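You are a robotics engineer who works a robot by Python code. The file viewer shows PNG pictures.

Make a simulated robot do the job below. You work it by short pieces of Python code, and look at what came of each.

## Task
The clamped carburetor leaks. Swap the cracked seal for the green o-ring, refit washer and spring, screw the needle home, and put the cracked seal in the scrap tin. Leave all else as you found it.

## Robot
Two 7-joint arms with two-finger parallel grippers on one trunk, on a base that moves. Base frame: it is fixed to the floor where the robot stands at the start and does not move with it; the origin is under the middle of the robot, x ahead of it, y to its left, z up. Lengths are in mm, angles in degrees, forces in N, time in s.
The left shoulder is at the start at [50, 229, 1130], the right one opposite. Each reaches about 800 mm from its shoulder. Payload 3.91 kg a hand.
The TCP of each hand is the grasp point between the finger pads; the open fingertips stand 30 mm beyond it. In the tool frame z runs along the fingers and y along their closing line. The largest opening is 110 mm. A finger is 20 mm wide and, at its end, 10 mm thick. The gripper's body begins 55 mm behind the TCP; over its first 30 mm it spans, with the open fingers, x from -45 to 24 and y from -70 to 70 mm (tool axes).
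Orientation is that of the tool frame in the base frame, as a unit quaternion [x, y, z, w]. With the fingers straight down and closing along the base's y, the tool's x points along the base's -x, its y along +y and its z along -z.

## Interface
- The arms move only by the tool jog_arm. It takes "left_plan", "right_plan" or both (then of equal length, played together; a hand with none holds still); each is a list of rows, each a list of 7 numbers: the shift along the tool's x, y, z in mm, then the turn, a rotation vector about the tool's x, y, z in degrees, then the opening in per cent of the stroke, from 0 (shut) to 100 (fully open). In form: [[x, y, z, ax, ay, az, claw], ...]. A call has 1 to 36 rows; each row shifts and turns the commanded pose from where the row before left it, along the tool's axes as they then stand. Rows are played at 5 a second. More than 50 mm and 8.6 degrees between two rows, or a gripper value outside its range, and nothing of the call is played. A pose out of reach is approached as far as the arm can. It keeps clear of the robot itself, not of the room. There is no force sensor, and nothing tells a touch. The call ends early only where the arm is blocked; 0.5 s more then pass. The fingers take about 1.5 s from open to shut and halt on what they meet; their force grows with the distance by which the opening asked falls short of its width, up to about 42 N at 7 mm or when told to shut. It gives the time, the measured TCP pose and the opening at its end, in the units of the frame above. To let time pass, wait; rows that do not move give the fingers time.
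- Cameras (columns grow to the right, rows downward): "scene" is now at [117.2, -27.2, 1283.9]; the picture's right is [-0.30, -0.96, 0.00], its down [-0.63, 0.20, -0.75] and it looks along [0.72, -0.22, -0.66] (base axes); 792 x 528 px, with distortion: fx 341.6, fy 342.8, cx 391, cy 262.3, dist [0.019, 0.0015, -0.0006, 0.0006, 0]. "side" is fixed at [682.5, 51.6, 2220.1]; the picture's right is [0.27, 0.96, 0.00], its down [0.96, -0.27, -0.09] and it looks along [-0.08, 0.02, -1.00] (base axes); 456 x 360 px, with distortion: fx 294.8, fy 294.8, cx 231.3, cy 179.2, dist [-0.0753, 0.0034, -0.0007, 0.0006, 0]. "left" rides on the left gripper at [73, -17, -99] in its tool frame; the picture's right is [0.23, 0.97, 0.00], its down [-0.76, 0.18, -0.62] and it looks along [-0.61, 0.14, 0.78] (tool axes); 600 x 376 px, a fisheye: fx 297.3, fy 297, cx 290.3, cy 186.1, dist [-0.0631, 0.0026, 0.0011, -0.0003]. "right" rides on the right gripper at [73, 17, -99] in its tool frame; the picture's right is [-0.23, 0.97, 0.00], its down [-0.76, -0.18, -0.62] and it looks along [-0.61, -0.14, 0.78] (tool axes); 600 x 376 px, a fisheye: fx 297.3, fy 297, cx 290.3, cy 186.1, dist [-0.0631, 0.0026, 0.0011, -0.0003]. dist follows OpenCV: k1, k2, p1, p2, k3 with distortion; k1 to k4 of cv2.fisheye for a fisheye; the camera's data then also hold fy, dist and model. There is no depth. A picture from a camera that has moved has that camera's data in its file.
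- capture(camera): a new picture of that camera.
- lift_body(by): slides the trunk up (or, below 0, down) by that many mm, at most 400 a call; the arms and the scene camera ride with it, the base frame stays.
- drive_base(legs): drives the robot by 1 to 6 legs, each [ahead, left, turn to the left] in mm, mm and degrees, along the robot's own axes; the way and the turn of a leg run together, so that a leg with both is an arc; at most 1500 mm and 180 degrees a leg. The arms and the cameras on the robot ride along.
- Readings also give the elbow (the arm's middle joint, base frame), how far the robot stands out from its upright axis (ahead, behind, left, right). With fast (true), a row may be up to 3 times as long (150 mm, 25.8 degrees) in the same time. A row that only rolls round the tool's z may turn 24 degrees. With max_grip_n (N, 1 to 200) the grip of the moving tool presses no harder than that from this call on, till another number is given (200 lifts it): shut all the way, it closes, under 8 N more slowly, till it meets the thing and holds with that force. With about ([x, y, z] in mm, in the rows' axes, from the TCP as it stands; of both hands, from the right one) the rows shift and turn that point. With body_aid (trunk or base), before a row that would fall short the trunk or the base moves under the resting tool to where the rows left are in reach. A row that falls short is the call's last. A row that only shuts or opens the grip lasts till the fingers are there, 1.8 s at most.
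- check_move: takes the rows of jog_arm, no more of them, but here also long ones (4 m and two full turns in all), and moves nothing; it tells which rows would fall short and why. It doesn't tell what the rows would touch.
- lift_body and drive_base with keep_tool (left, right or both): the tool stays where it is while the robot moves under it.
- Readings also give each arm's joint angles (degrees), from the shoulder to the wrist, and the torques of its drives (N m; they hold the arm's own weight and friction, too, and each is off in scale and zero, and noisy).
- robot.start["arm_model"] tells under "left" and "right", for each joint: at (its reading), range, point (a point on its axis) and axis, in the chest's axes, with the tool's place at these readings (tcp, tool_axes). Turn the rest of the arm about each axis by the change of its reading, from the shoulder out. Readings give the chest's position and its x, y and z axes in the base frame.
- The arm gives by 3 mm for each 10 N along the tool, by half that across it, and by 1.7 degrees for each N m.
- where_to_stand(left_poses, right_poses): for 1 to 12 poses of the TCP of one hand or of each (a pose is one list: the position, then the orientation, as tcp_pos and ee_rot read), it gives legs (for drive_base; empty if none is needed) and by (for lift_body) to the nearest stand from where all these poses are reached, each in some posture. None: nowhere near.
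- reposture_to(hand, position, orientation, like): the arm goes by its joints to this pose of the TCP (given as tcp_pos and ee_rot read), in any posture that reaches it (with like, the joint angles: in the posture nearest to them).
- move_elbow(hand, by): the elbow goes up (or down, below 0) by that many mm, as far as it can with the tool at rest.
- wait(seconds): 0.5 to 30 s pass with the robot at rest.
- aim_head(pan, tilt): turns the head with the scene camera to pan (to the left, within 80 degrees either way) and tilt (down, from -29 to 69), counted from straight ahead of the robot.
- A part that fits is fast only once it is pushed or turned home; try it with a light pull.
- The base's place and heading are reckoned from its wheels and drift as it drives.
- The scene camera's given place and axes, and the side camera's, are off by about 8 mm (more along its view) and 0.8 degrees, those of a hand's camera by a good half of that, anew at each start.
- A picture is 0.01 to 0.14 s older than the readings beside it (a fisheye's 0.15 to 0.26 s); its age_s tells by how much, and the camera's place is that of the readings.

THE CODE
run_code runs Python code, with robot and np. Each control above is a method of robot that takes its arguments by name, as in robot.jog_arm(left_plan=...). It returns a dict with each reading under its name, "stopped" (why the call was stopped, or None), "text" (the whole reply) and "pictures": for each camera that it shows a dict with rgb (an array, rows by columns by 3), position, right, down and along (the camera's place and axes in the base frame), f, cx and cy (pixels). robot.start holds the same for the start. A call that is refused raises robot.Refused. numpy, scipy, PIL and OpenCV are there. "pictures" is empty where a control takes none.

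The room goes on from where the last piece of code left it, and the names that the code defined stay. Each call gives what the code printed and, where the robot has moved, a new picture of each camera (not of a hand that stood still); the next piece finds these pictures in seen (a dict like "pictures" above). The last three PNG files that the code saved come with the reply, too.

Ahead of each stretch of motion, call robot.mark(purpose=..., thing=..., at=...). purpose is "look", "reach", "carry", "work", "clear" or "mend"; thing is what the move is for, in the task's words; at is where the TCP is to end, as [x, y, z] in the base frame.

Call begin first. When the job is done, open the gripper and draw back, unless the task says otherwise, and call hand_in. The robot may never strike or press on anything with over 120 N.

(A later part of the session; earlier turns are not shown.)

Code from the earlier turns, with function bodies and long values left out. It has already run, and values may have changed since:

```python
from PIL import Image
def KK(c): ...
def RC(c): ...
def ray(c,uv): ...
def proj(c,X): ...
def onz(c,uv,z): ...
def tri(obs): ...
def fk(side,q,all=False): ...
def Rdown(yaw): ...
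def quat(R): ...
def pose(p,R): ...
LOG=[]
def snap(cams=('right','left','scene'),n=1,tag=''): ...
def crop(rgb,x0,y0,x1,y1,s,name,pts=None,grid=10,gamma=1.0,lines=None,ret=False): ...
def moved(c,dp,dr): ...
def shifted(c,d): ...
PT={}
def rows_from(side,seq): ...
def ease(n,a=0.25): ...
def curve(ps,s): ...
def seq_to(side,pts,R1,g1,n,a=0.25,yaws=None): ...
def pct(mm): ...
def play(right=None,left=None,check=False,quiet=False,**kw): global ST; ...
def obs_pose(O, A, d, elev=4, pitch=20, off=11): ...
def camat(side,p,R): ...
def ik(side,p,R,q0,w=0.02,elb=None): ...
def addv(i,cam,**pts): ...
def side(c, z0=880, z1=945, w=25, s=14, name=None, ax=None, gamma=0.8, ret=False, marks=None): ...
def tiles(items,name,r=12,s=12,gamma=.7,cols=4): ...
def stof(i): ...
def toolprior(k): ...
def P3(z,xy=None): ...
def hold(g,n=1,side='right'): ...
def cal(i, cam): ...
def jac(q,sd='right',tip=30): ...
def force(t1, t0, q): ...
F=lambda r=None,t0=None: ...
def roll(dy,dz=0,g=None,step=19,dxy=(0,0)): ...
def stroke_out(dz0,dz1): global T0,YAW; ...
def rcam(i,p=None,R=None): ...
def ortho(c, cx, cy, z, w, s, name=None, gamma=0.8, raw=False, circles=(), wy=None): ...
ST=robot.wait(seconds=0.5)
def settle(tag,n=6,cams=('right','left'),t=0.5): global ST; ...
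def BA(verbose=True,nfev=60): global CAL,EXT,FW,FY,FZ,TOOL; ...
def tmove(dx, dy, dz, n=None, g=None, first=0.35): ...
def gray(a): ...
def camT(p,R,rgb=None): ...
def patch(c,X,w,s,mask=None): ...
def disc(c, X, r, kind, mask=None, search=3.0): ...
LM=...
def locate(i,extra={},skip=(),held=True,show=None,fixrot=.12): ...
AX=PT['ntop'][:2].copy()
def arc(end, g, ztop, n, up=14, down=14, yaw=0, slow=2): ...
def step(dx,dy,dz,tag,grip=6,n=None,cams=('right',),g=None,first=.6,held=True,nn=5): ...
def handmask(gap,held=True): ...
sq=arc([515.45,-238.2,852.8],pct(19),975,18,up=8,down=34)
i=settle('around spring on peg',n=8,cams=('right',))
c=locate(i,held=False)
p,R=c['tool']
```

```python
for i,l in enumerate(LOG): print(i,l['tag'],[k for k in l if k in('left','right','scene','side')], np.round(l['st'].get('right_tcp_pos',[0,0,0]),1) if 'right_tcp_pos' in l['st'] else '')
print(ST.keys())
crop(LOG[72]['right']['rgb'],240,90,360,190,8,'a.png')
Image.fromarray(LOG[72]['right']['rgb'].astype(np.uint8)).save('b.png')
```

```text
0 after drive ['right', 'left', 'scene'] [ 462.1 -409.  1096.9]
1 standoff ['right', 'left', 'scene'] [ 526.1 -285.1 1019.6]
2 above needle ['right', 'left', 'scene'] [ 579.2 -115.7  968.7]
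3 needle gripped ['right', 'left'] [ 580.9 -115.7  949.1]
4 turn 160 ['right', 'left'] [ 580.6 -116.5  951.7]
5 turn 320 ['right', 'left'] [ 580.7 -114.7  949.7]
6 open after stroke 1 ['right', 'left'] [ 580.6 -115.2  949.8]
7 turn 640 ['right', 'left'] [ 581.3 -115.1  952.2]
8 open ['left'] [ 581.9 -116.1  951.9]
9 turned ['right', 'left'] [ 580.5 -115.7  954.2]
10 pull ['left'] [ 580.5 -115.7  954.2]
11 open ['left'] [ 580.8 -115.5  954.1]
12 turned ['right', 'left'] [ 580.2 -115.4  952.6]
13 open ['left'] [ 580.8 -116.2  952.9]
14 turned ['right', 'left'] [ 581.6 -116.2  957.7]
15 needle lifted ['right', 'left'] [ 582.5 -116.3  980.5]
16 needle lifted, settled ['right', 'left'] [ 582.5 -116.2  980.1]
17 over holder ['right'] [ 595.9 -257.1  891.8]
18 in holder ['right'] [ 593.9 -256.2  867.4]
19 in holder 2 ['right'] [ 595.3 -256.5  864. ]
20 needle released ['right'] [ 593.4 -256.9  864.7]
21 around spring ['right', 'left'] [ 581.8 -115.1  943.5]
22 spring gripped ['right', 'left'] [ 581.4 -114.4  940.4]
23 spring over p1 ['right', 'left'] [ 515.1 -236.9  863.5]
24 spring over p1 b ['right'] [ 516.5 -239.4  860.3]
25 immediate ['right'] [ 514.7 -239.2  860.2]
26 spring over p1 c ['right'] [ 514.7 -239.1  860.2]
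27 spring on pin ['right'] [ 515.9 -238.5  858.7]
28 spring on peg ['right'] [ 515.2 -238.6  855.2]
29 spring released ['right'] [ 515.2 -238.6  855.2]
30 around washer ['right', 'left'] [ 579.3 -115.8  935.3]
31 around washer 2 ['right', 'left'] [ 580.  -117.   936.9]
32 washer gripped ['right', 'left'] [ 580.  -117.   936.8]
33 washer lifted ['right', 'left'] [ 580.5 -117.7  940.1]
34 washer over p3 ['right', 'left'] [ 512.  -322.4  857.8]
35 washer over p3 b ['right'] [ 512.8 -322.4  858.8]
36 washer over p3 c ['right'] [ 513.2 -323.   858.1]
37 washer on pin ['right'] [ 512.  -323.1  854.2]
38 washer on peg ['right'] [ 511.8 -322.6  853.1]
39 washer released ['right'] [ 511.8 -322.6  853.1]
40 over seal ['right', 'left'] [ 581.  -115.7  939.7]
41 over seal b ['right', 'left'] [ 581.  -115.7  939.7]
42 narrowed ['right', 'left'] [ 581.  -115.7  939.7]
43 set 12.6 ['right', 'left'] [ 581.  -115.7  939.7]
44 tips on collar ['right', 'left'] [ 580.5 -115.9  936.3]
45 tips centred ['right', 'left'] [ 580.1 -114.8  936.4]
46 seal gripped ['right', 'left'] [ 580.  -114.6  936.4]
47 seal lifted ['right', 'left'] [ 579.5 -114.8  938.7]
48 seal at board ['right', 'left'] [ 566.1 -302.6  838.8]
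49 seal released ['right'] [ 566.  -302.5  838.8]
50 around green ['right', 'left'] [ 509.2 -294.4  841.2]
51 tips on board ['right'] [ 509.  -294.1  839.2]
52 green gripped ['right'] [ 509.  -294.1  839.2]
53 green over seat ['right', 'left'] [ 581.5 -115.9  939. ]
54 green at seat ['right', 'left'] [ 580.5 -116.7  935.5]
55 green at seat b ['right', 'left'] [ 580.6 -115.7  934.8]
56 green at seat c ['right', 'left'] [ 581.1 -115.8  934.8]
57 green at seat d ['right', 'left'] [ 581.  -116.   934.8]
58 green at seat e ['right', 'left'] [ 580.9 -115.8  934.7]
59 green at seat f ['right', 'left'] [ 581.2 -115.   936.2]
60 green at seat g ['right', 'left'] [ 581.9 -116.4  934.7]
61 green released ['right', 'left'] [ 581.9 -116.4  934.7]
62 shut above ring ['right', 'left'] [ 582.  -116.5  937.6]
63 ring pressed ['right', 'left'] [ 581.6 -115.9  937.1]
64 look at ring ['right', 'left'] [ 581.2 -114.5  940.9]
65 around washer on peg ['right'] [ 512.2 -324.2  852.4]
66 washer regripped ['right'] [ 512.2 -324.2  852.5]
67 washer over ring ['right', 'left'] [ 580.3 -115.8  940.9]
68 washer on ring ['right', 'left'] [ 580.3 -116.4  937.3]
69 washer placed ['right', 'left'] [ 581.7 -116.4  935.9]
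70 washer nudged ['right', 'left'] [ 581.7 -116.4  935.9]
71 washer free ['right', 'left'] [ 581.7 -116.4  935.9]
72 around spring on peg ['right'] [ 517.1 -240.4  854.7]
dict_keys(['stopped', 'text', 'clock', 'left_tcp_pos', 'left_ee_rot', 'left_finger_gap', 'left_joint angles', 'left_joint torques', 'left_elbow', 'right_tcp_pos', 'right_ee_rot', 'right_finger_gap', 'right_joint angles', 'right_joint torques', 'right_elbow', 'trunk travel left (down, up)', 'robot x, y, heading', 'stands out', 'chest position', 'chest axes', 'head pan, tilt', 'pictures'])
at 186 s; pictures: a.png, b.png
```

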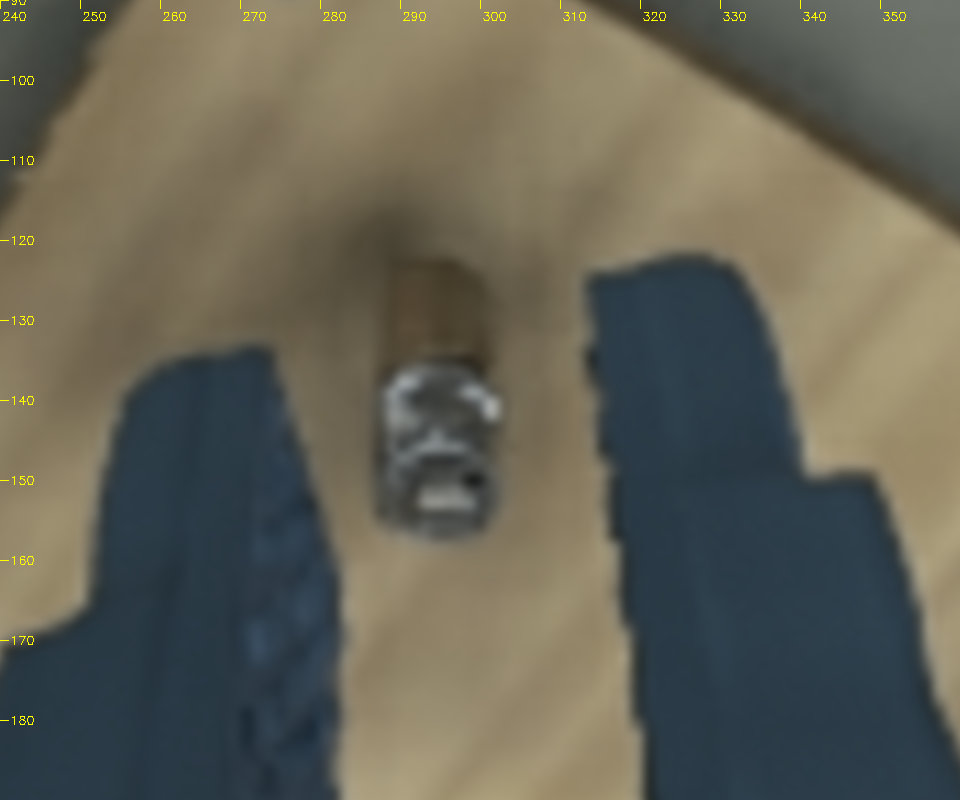

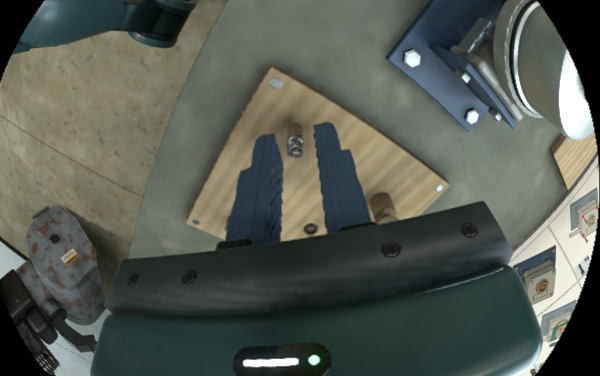

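```python
robot.mark(purpose='reach',thing='spring',at=[515.5,-238.2,854.3])
i,c=step(0.6,-0.7,-0.2,'around spring b',grip=5,n=3,g=pct(14),held=False)
p,R=c['tool'];print('peg in tool',R.T@(PT['p1']-p))
crop(LOG[i]['right']['rgb'],240,90,360,190,8,'a.png',pts=[(297.5,152.5),(297.2,143.5)])
```

```text
t 187.2 stopped None chest [130.7, -157.5, 1129.7]
snap 73 around spring b
  tau [12.74, 0.07, 5.17, 2.01, 0.05, 0.09, 0.01] gap 16.9 read-cmd [-0.23 -2.36  2.5 ]
  F [-0.36  0.14 -1.86  0.03]
view 73 tip [ 514.68 -238.62  824.7 ] tilt [0.13 0.1 ] tip-cmd [ 0.15 -0.38  1.7 ] {'sFL': 0.11, 'sNL': 0.44, 'sNR': 0.2, 'bNR': 0.43, 'bFR': 0.24}
peg in tool [-0.25  0.95 32.8 ]
at 188 s; pictures: scene, side, a.png
```

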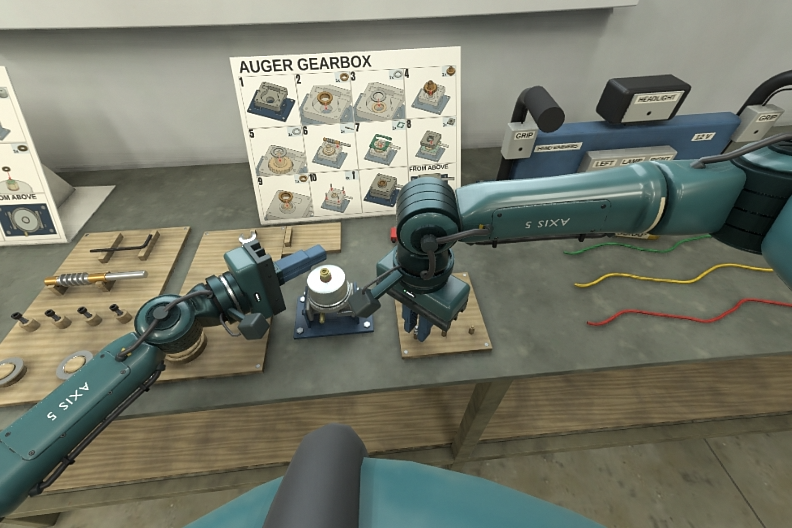

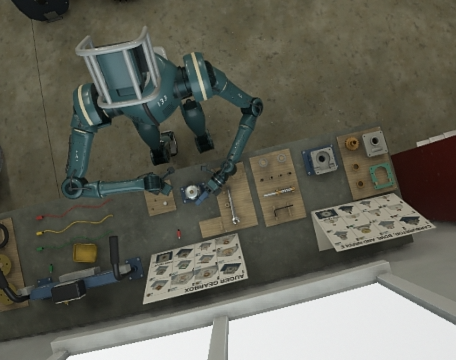

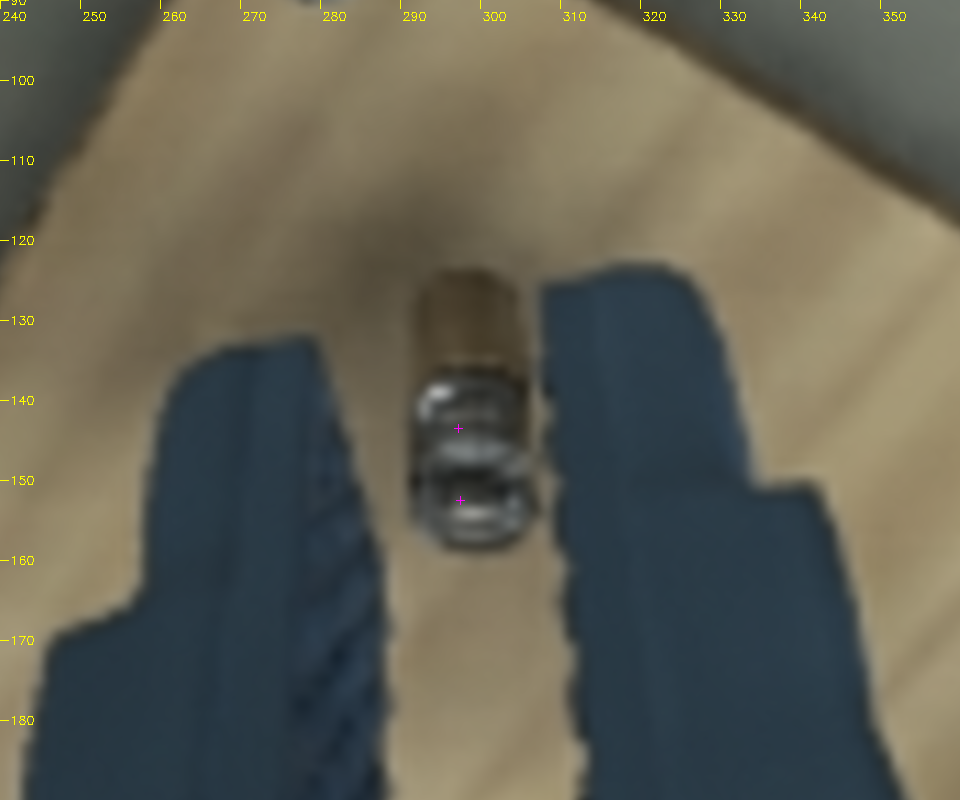

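```python
r=play(hold(0,1),max_grip_n=4,quiet=True)
i=settle('spring regripped',n=5,cams=('right',));print(F());c=locate(i)
p,R=c['tool'];print('peg in tool',R.T@(PT['p1']-p))
a=crop(LOG[i]['right']['rgb'],270,110,330,175,10,None,pts=[(297.5,152.5),(297.2,143.5)])
b=crop(LOG[28]['right']['rgb'],270,110,330,175,10,None,pts=[(297.5,152.5),(297.2,143.5)])
Image.fromarray(np.hstack([a,b])).save('a.png')
```

```text
t 188.7 stopped None chest [130.7, -157.5, 1129.7]
snap 74 spring regripped
  tau [12.29, 0.51, 5.12, 2.14, 0.07, 0.16, 0.02] gap 8.2 read-cmd [-0.13 -2.26  2.6 ]
[-0.51 -0.17 -2.02  0.01]
view 74 tip [ 514.76 -238.49  824.82] tilt [0.14 0.12] tip-cmd [ 0.23 -0.26  1.82] {'sFL': 0.14, 'sNL': 0.44, 'sNR': 0.21, 'bNR': 0.36, 'bFR': 0.24}
peg in tool [-0.29  0.81 32.92]
at 189 s; pictures: scene, right, side, a.png
```

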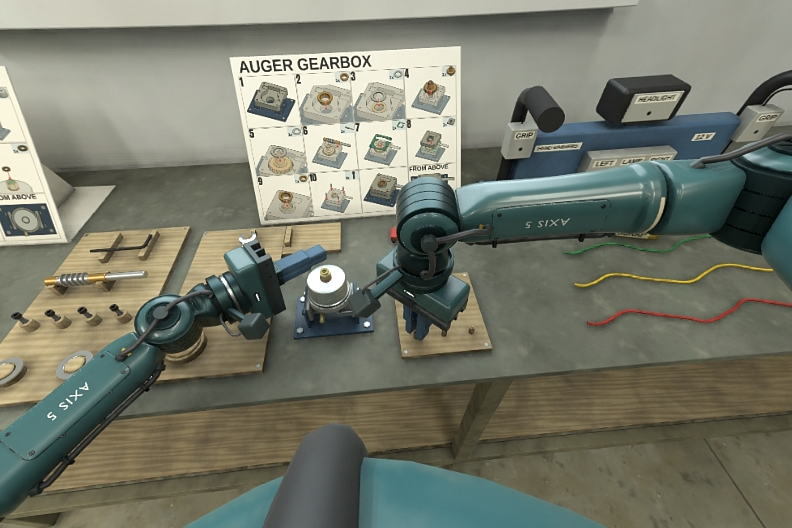

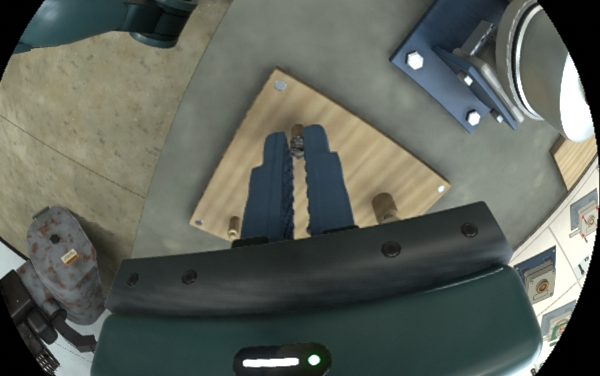

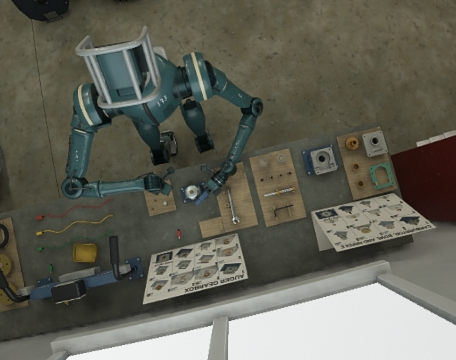

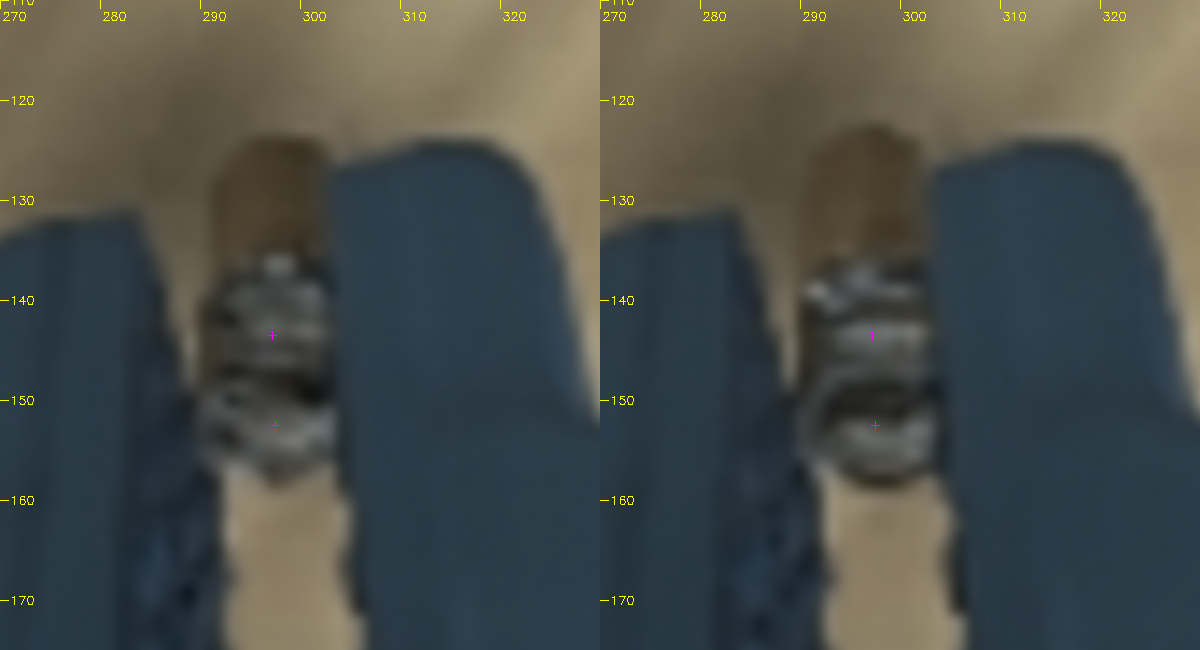

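```python
robot.mark(purpose='carry',thing='spring',at=[580.3,-115.8,940.3])
sq=arc([580.2,-115.7,941.2],0,976,20,up=14,down=14)
print(np.round([s[0] for s in sq],1))
r=play(sq,max_grip_n=5)
i=settle('spring over washer',n=6);print(F());c=locate(i)
p,R=c['tool'];print('axis in tool',R.T@(np.r_[AX,907.1]-p))
cl=cal(i,'left');a=side(cl,898,928,12,28)
b=crop(LOG[i]['right']['rgb'],270,110,330,180,12,None,pts=[(297.5,152.5),(297.2,143.5)])
Image.fromarray(np.hstack([a,b])).save('a.png')
```

```text
[[ 514.5 -238.2  854.4]
 [ 514.5 -238.2  857. ]
 [ 514.5 -238.2  861.8]
 [ 514.5 -238.2  869.4]
 [ 514.8 -237.6  879.8]
 [ 515.9 -235.6  892.9]
 [ 518.3 -231.2  908. ]
 [ 522.5 -223.4  923.5]
 [ 528.6 -211.9  937.9]
 [ 536.4 -197.5  949.6]
 [ 545.  -181.4  958.1]
 [ 553.8 -164.9  963.3]
 [ 562.2 -149.2  965.7]
 [ 569.7 -135.3  965.6]
 [ 575.9 -123.8  963.1]
 [ 579.9 -116.2  957.5]
 [ 580.2 -115.7  950. ]
 [ 580.2 -115.7  945.2]
 [ 580.2 -115.7  942.6]
 [ 580.2 -115.7  941.2]]
right cmd [ 580.2 -115.7  941.2] read-cmd [ 1.5 -0.8  3.2] rot [ 0.27 -0.24 -0.03] gap 8.2 q [88.9, 6.9, -87.9, 83.4, -91.4, 91.6, -56.6] tau [14.53, 0.18, 5.5, 1.0, -0.01, 0.05, 0.02]
t 193.4 stopped None chest [130.7, -157.5, 1129.7]
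snap 75 spring over washer
  tau [14.99, 0.38, 5.54, 1.11, 0.02, 0.11, 0.03] gap 8.2 read-cmd [ 1.3 -0.8  3.3]
[-0.05 -0.1   0.26 -0.01]
view 75 tip [ 580.76 -116.63  913.84] tilt [0.14 0.09] tip-cmd [ 0.56 -0.93  2.64] {'sNL': 0.41, 'sNR': 0.46, 'bNR': 0.21, 'bNL': 0.09, 'bFL': 0.27, 'seal': 0.34}
axis in tool [ 0.95  0.22 36.74]
left shift px [ 0.19 -0.38] cc 0.976
at 194 s; pictures: scene, right, side, a.png
```

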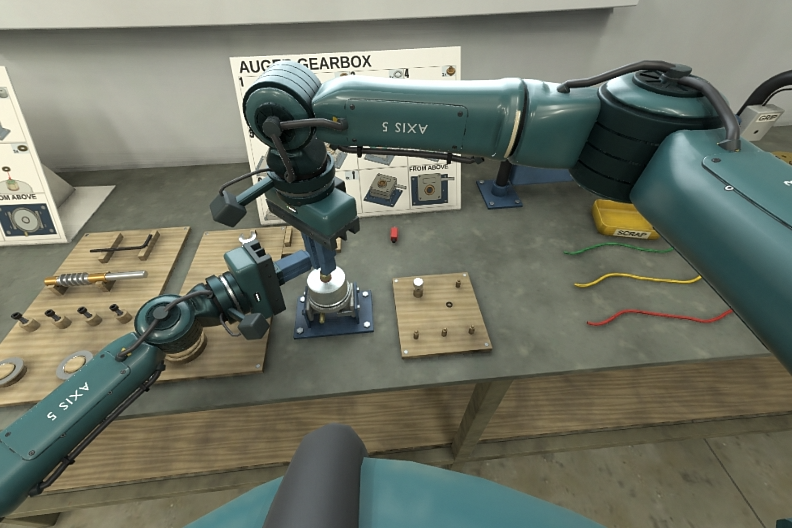

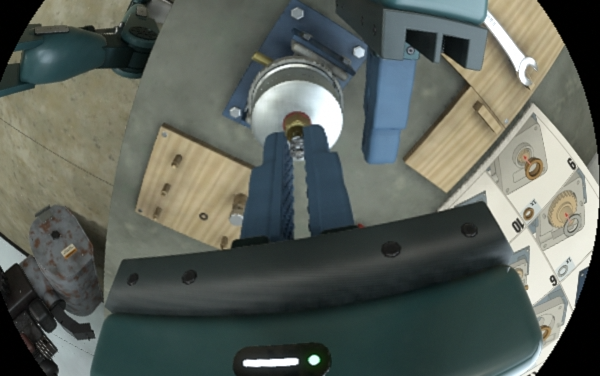

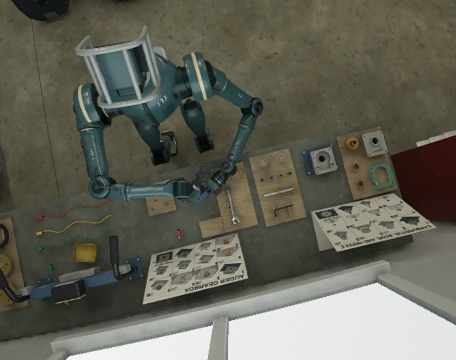

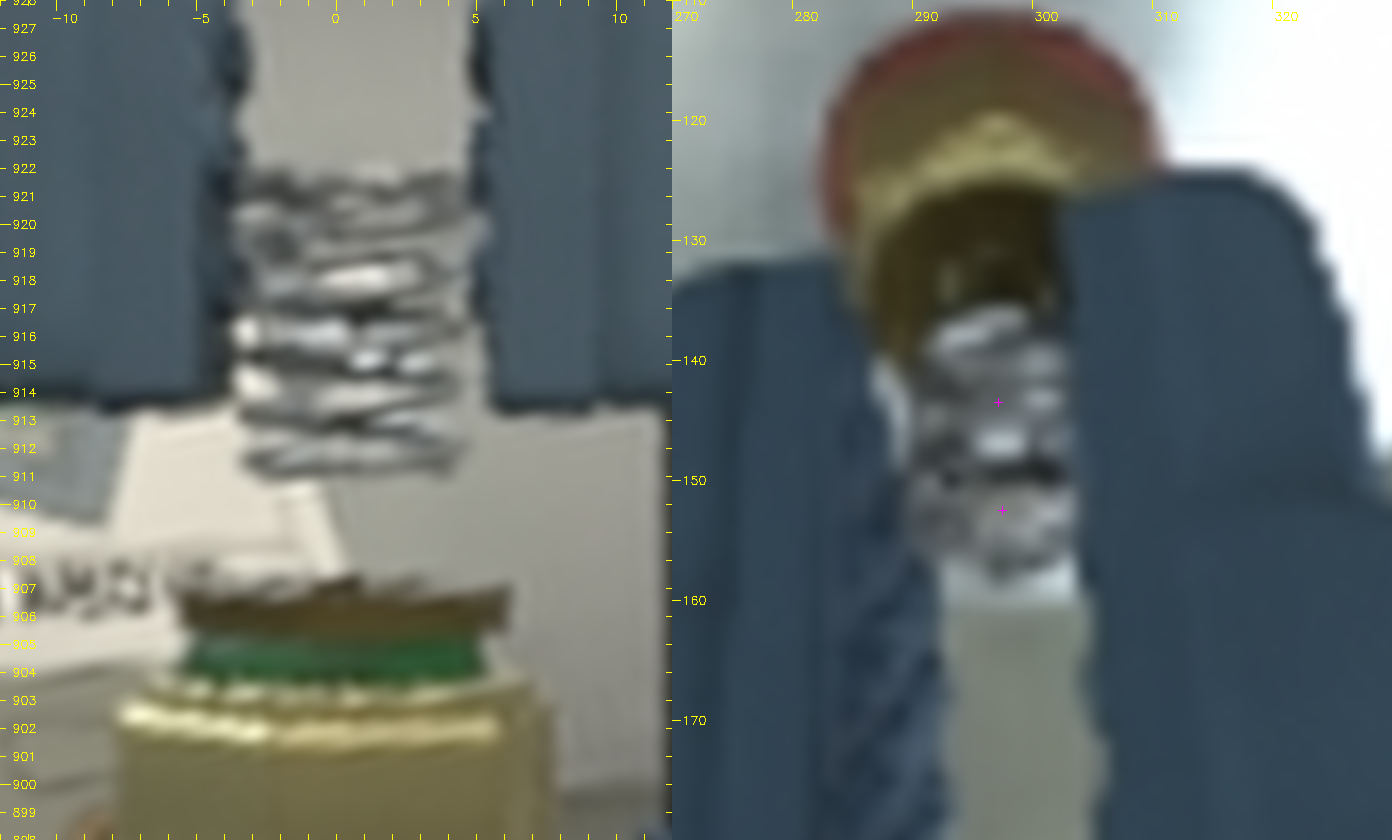

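```python
def look(i,z0=898,z1=928,ref=None):
    c=LOG[i].get('cam') or locate(i)
    p,R=c['tool'];print('axis in tool',R.T@(np.r_[AX,907.1]-p))
    cl=cal(i,'left');a=side(cl,z0,z1,12,840/(z1-z0))
    b=crop(LOG[i]['right']['rgb'],270,110,330,180,12,None,pts=[(297.5,152.5),(297.2,143.5)])
    h=min(a.shape[0],b.shape[0]);Image.fromarray(np.hstack([a[:h],b[:h]])).save('a.png')
i,c=step(0.35,0.15,2.9,'spring at washer',grip=5,n=4,cams=('right','left'),nn=6)
look(i)
```

```text
t 194.8 stopped None chest [130.7, -157.5, 1129.7]
snap 76 spring at washer
  tau [14.8, 0.2, 5.55, 1.01, 0.03, 0.1, 0.01] gap 8.2 read-cmd [-0.47 -0.76  3.5 ]
  F [-0.07 -0.03  0.11  0.01]
view 76 tip [ 580.01 -115.6   911.65] tilt [0.11 0.11] tip-cmd [-0.06 -0.26  3.35] {'sNL': 0.19, 'sNR': 0.37, 'bNR': 0.19, 'bNL': 0.19, 'bFL': 0.21, 'seal': 0.31}
axis in tool [-0.32  0.07 34.55]
left shift px [ 0.22 -0.44] cc 0.976
at 195 s; pictures: scene, side, a.png
```

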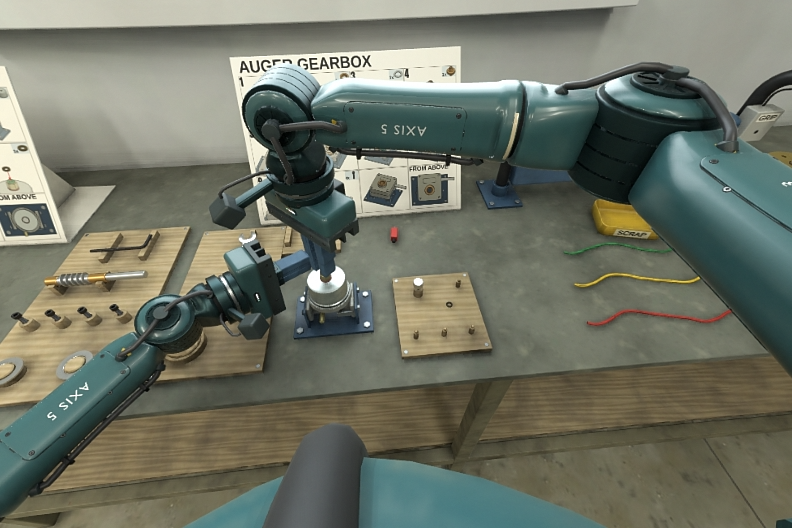

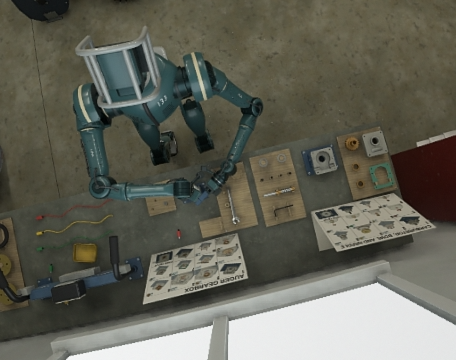

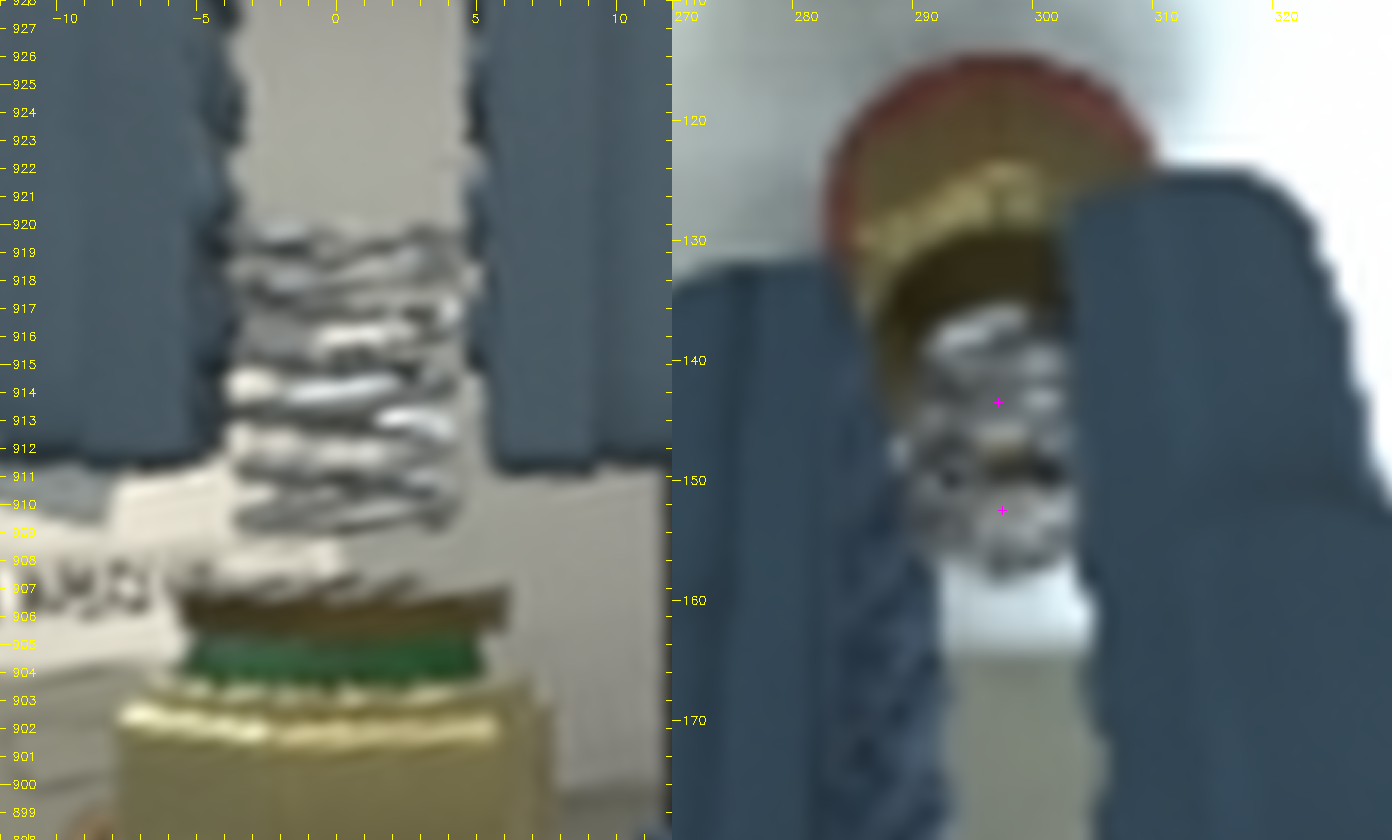

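```python
i,c=step(0.0,0.1,1.1,'spring on washer',grip=5,n=2,cams=('right','left'),nn=6)
look(i)
```

```text
t 196.0 stopped None chest [130.6, -157.5, 1129.8]
snap 77 spring on washer
  tau [14.25, -0.03, 5.14, 1.14, 0.03, 0.08, 0.03] gap 8.2 read-cmd [-1.34  1.37  2.8 ]
  F [-0.09  0.09 -1.25 -0.01]
view 77 tip [ 579.93 -115.64  909.75] tilt [0.17 0.17] tip-cmd [-0.22 -0.36  2.55] {'sNL': 0.44, 'bNR': 0.37, 'bNL': 0.26, 'bFL': 0.16, 'seal': 0.12}
axis in tool [-0.35  0.15 32.65]
left shift px [ 0.18 -0.34] cc 0.977
at 196 s; pictures: scene, side, a.png
```

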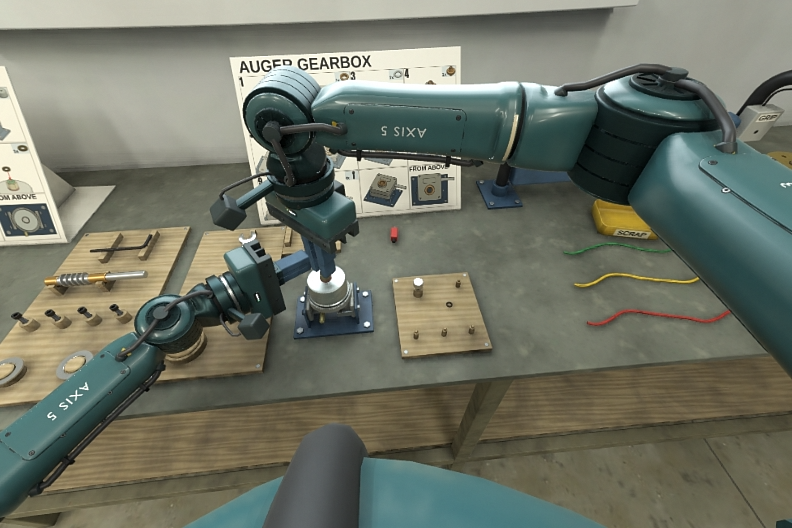

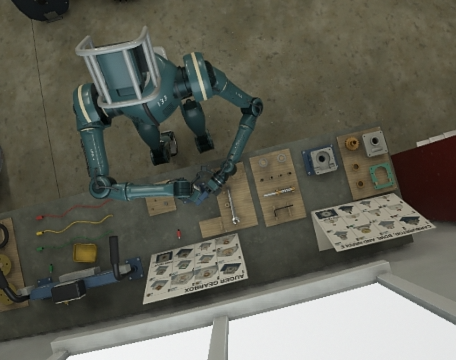

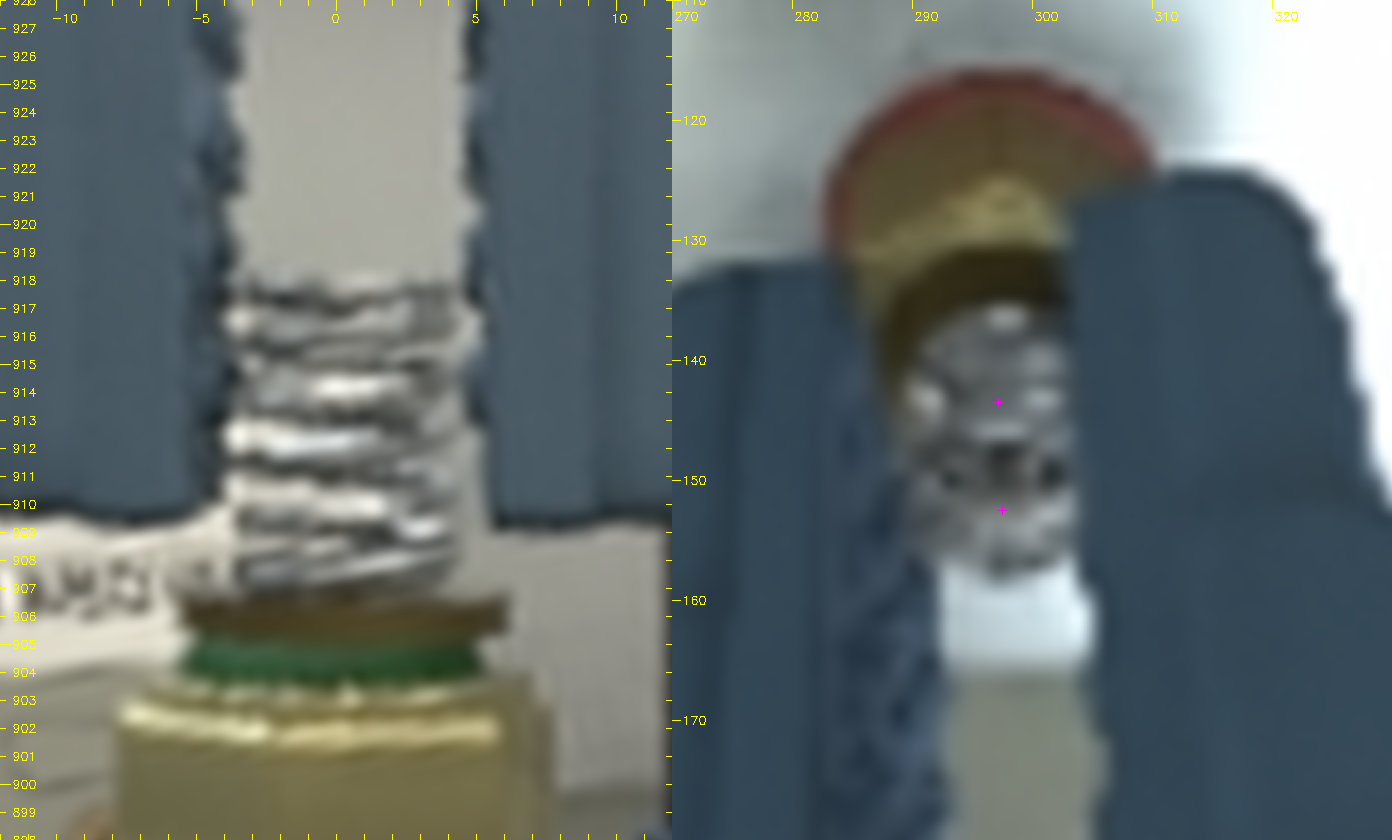

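```python
robot.mark(purpose='clear',thing='spring',at=[580.0,-115.6,939.8])
r=play(hold(0,1),max_grip_n=2,quiet=True)
r=play(hold(pct(15),1),max_grip_n=2,quiet=True)
i=settle('spring released',n=6);print(F());c=locate(i);look(i)
```

```text
t 196.7 stopped None chest [130.6, -157.5, 1129.7]
t 197.3 stopped None chest [130.7, -157.5, 1129.7]
snap 78 spring released
  tau [15.0, 0.2, 5.63, 1.13, 0.02, 0.1, 0.0] gap 15.4 read-cmd [-1.34  1.37  2.7 ]
[-0.04 -0.04  0.44  0.02]
view 78 tip [ 579.99 -115.48  909.79] tilt [0.14 0.09] tip-cmd [-0.15 -0.21  2.59] {'sNL': 0.43, 'sNR': 0.48, 'bNR': 0.41, 'bNL': 0.25, 'bFL': 0.15, 'seal': 0.35}
axis in tool [-0.42  0.   32.69]
left shift px [ 0.34 -0.46] cc 0.974
at 198 s; pictures: scene, right, side, a.png
```

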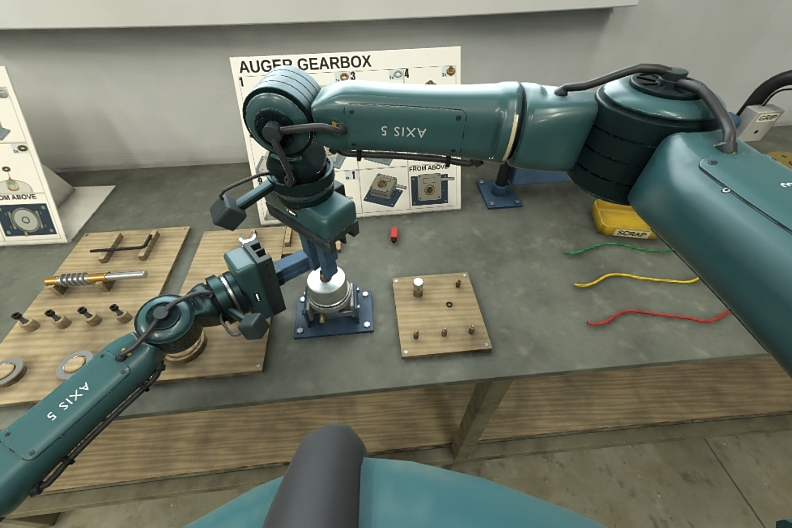

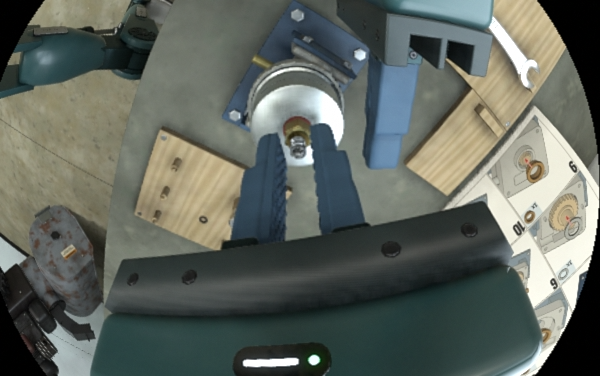

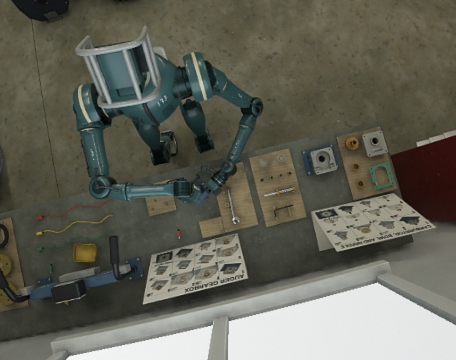

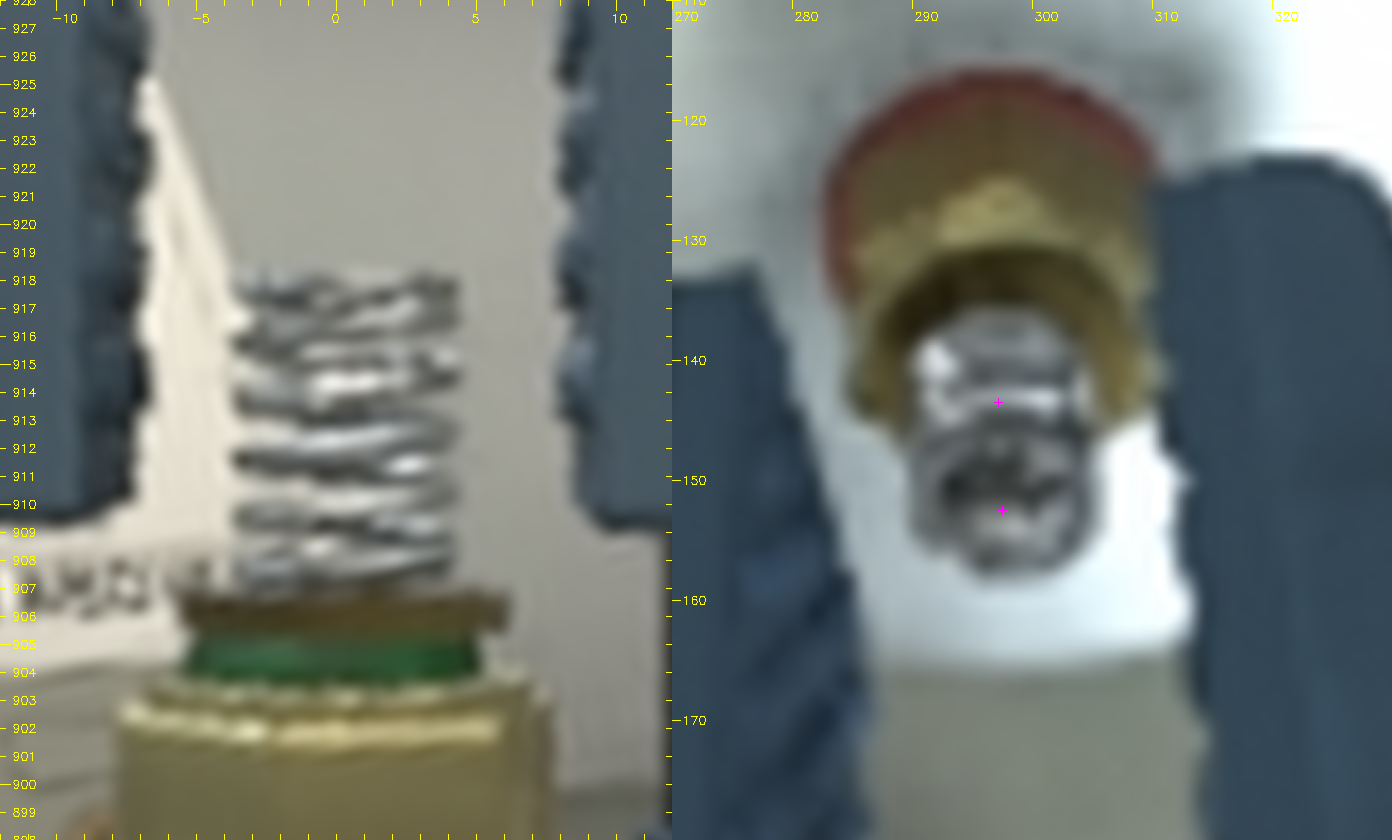

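```python
ims=[]
for j in (19,20,48,49,75,78):
    c=LOG[j].get('cam')
    if c is None:
        try:c=locate(j)
        except Exception as e: print(j,e);continue
    print(j,np.round(c['position'],1))
    ims.append(side(c,805,850,14,12,ax=PT['hold'][:2]))
Image.fromarray(np.hstack(ims[:3])).save('a.png');Image.fromarray(np.hstack(ims[3:])).save('b.png')
cl=cal(16,'left');a=side(cl,898,968,14,13);cl=cal(2,'left');b=side(cl,898,968,14,13);cl=cal(3,'left');d=side(cl,898,968,14,13)
Image.fromarray(np.hstack([a,b,d])).save('c.png')
```

```text
19 [ 551.8 -191.7  969.7]
20 [ 552.2 -191.4  968.6]
48 [ 524.4 -235.4  942.6]
49 [ 524.3 -235.3  942.7]
75 [ 539.   -50.7 1048.8]
78 [ 538.2  -49.6 1044.7]
left shift px [ 0.23 -0.42] cc 0.976
left shift px [-0.  0.] cc 1.000
left shift px [-0.18  0.52] cc 0.981
at 198 s; pictures: a.png, b.png, c.png
```

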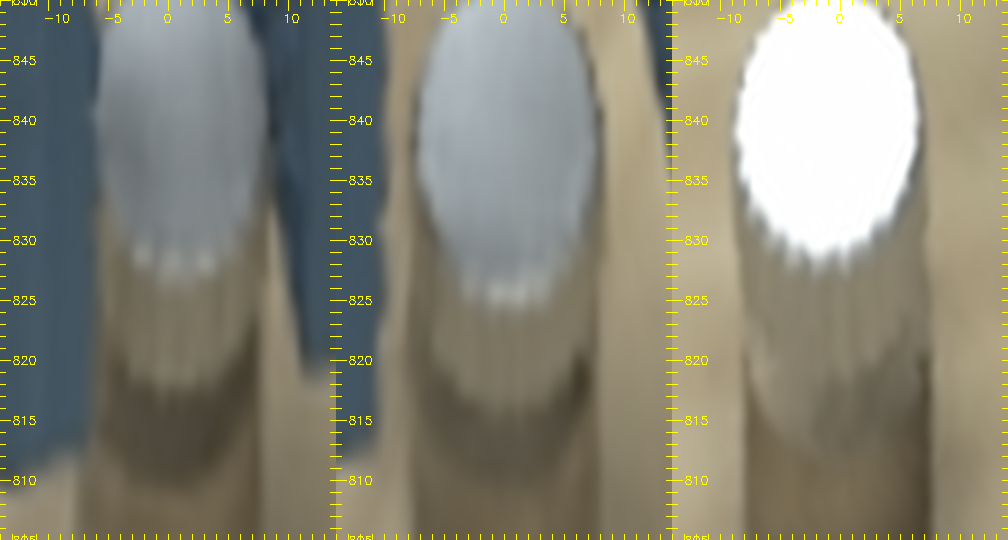

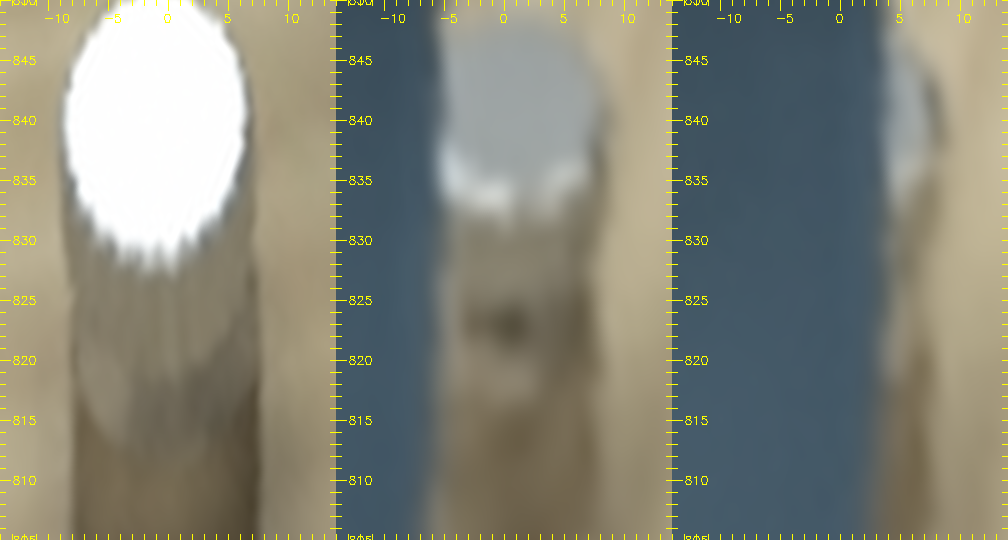

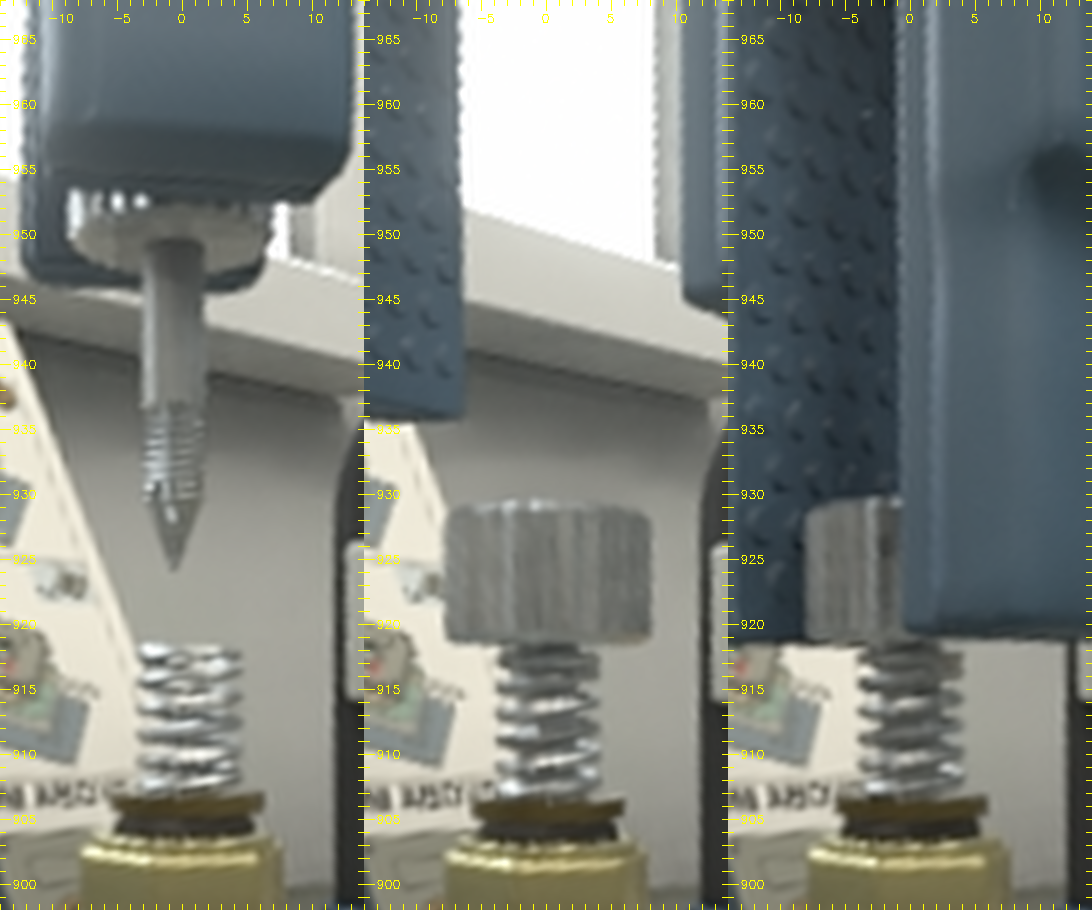

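```python
ims=[]
for j in (20,48,49,50,65,75):
    c=LOG[j].get('cam') or locate(j)
    ims.append(ortho(c,594.77,-256.36,842.5,13,16,circles=[(594.77,-256.36,842.5,7.5)]))
Image.fromarray(np.vstack([np.hstack(ims[:3]),np.hstack(ims[3:])])).save('a.png')
```

```text
at 198 s; pictures: a.png
```

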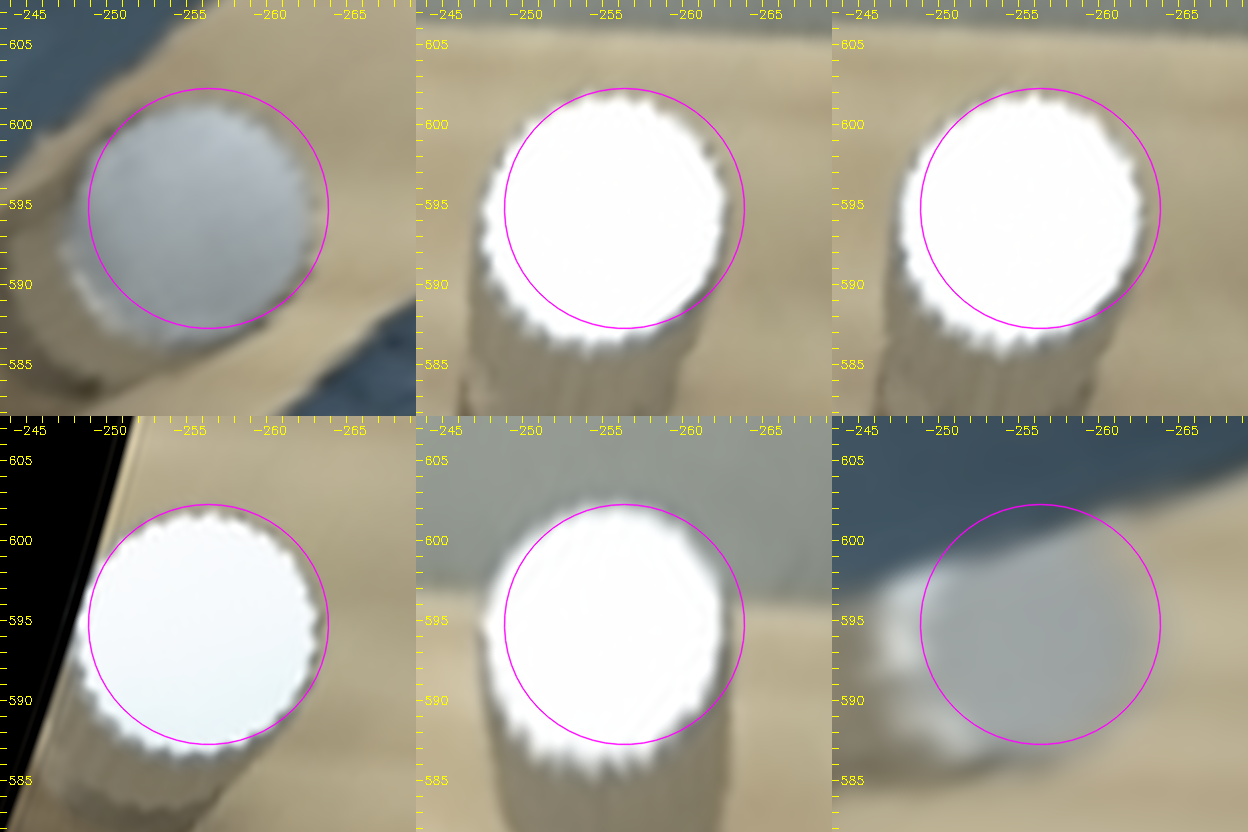

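```python
robot.mark(purpose='reach',thing='needle',at=[594.7,-256.2,861.8])
sq=arc([594.6,-256.1,860.0],pct(25),975,20,up=14,down=16,yaw=77)
for s in sq:print(np.round(s[0],1),round(np.degrees(np.arctan2(-s[1][0,1],s[1][1,1])),1),round(s[2]*1.1,1))
play(sq,check=True)
```

```text
[ 580.1 -115.3  938.6] -47.0 15.0
[ 580.1 -115.3  941.2] -47.0 15.0
[ 580.1 -115.3  946. ] -47.0 15.0
[ 580.2 -115.7  953.4] -47.0 15.0
[ 581.  -123.4  959.9] -42.5 15.6
[ 582.3 -136.   963.2] -37.0 16.3
[ 583.9 -151.6  964.3] -30.6 17.1
[ 585.7 -169.3  963. ] -23.6 18.0
[ 587.6 -188.   959. ] -16.2 19.0
[ 589.5 -206.6  952.1] -8.5 20.0
[ 591.3 -223.7  941.9] -0.8 21.0
[ 592.7 -237.7  928.9] 6.6 22.0
[ 593.7 -247.5  914.2] 13.6 22.9
[ 594.3 -253.1  899.5] 20.0 23.7
[ 594.5 -255.5  886.6] 25.5 24.4
[ 594.6 -256.1  876.2] 30.0 25.0
[ 594.6 -256.1  868.8] 30.0 25.0
[ 594.6 -256.1  864. ] 30.0 25.0
[ 594.6 -256.1  861.4] 30.0 25.0
[ 594.6 -256.1  860. ] 30.0 25.0
right_plan 20 max step 19.960498677560402 7.664351851851856
every row is in reach
at 198 s; pictures: scene, side
```

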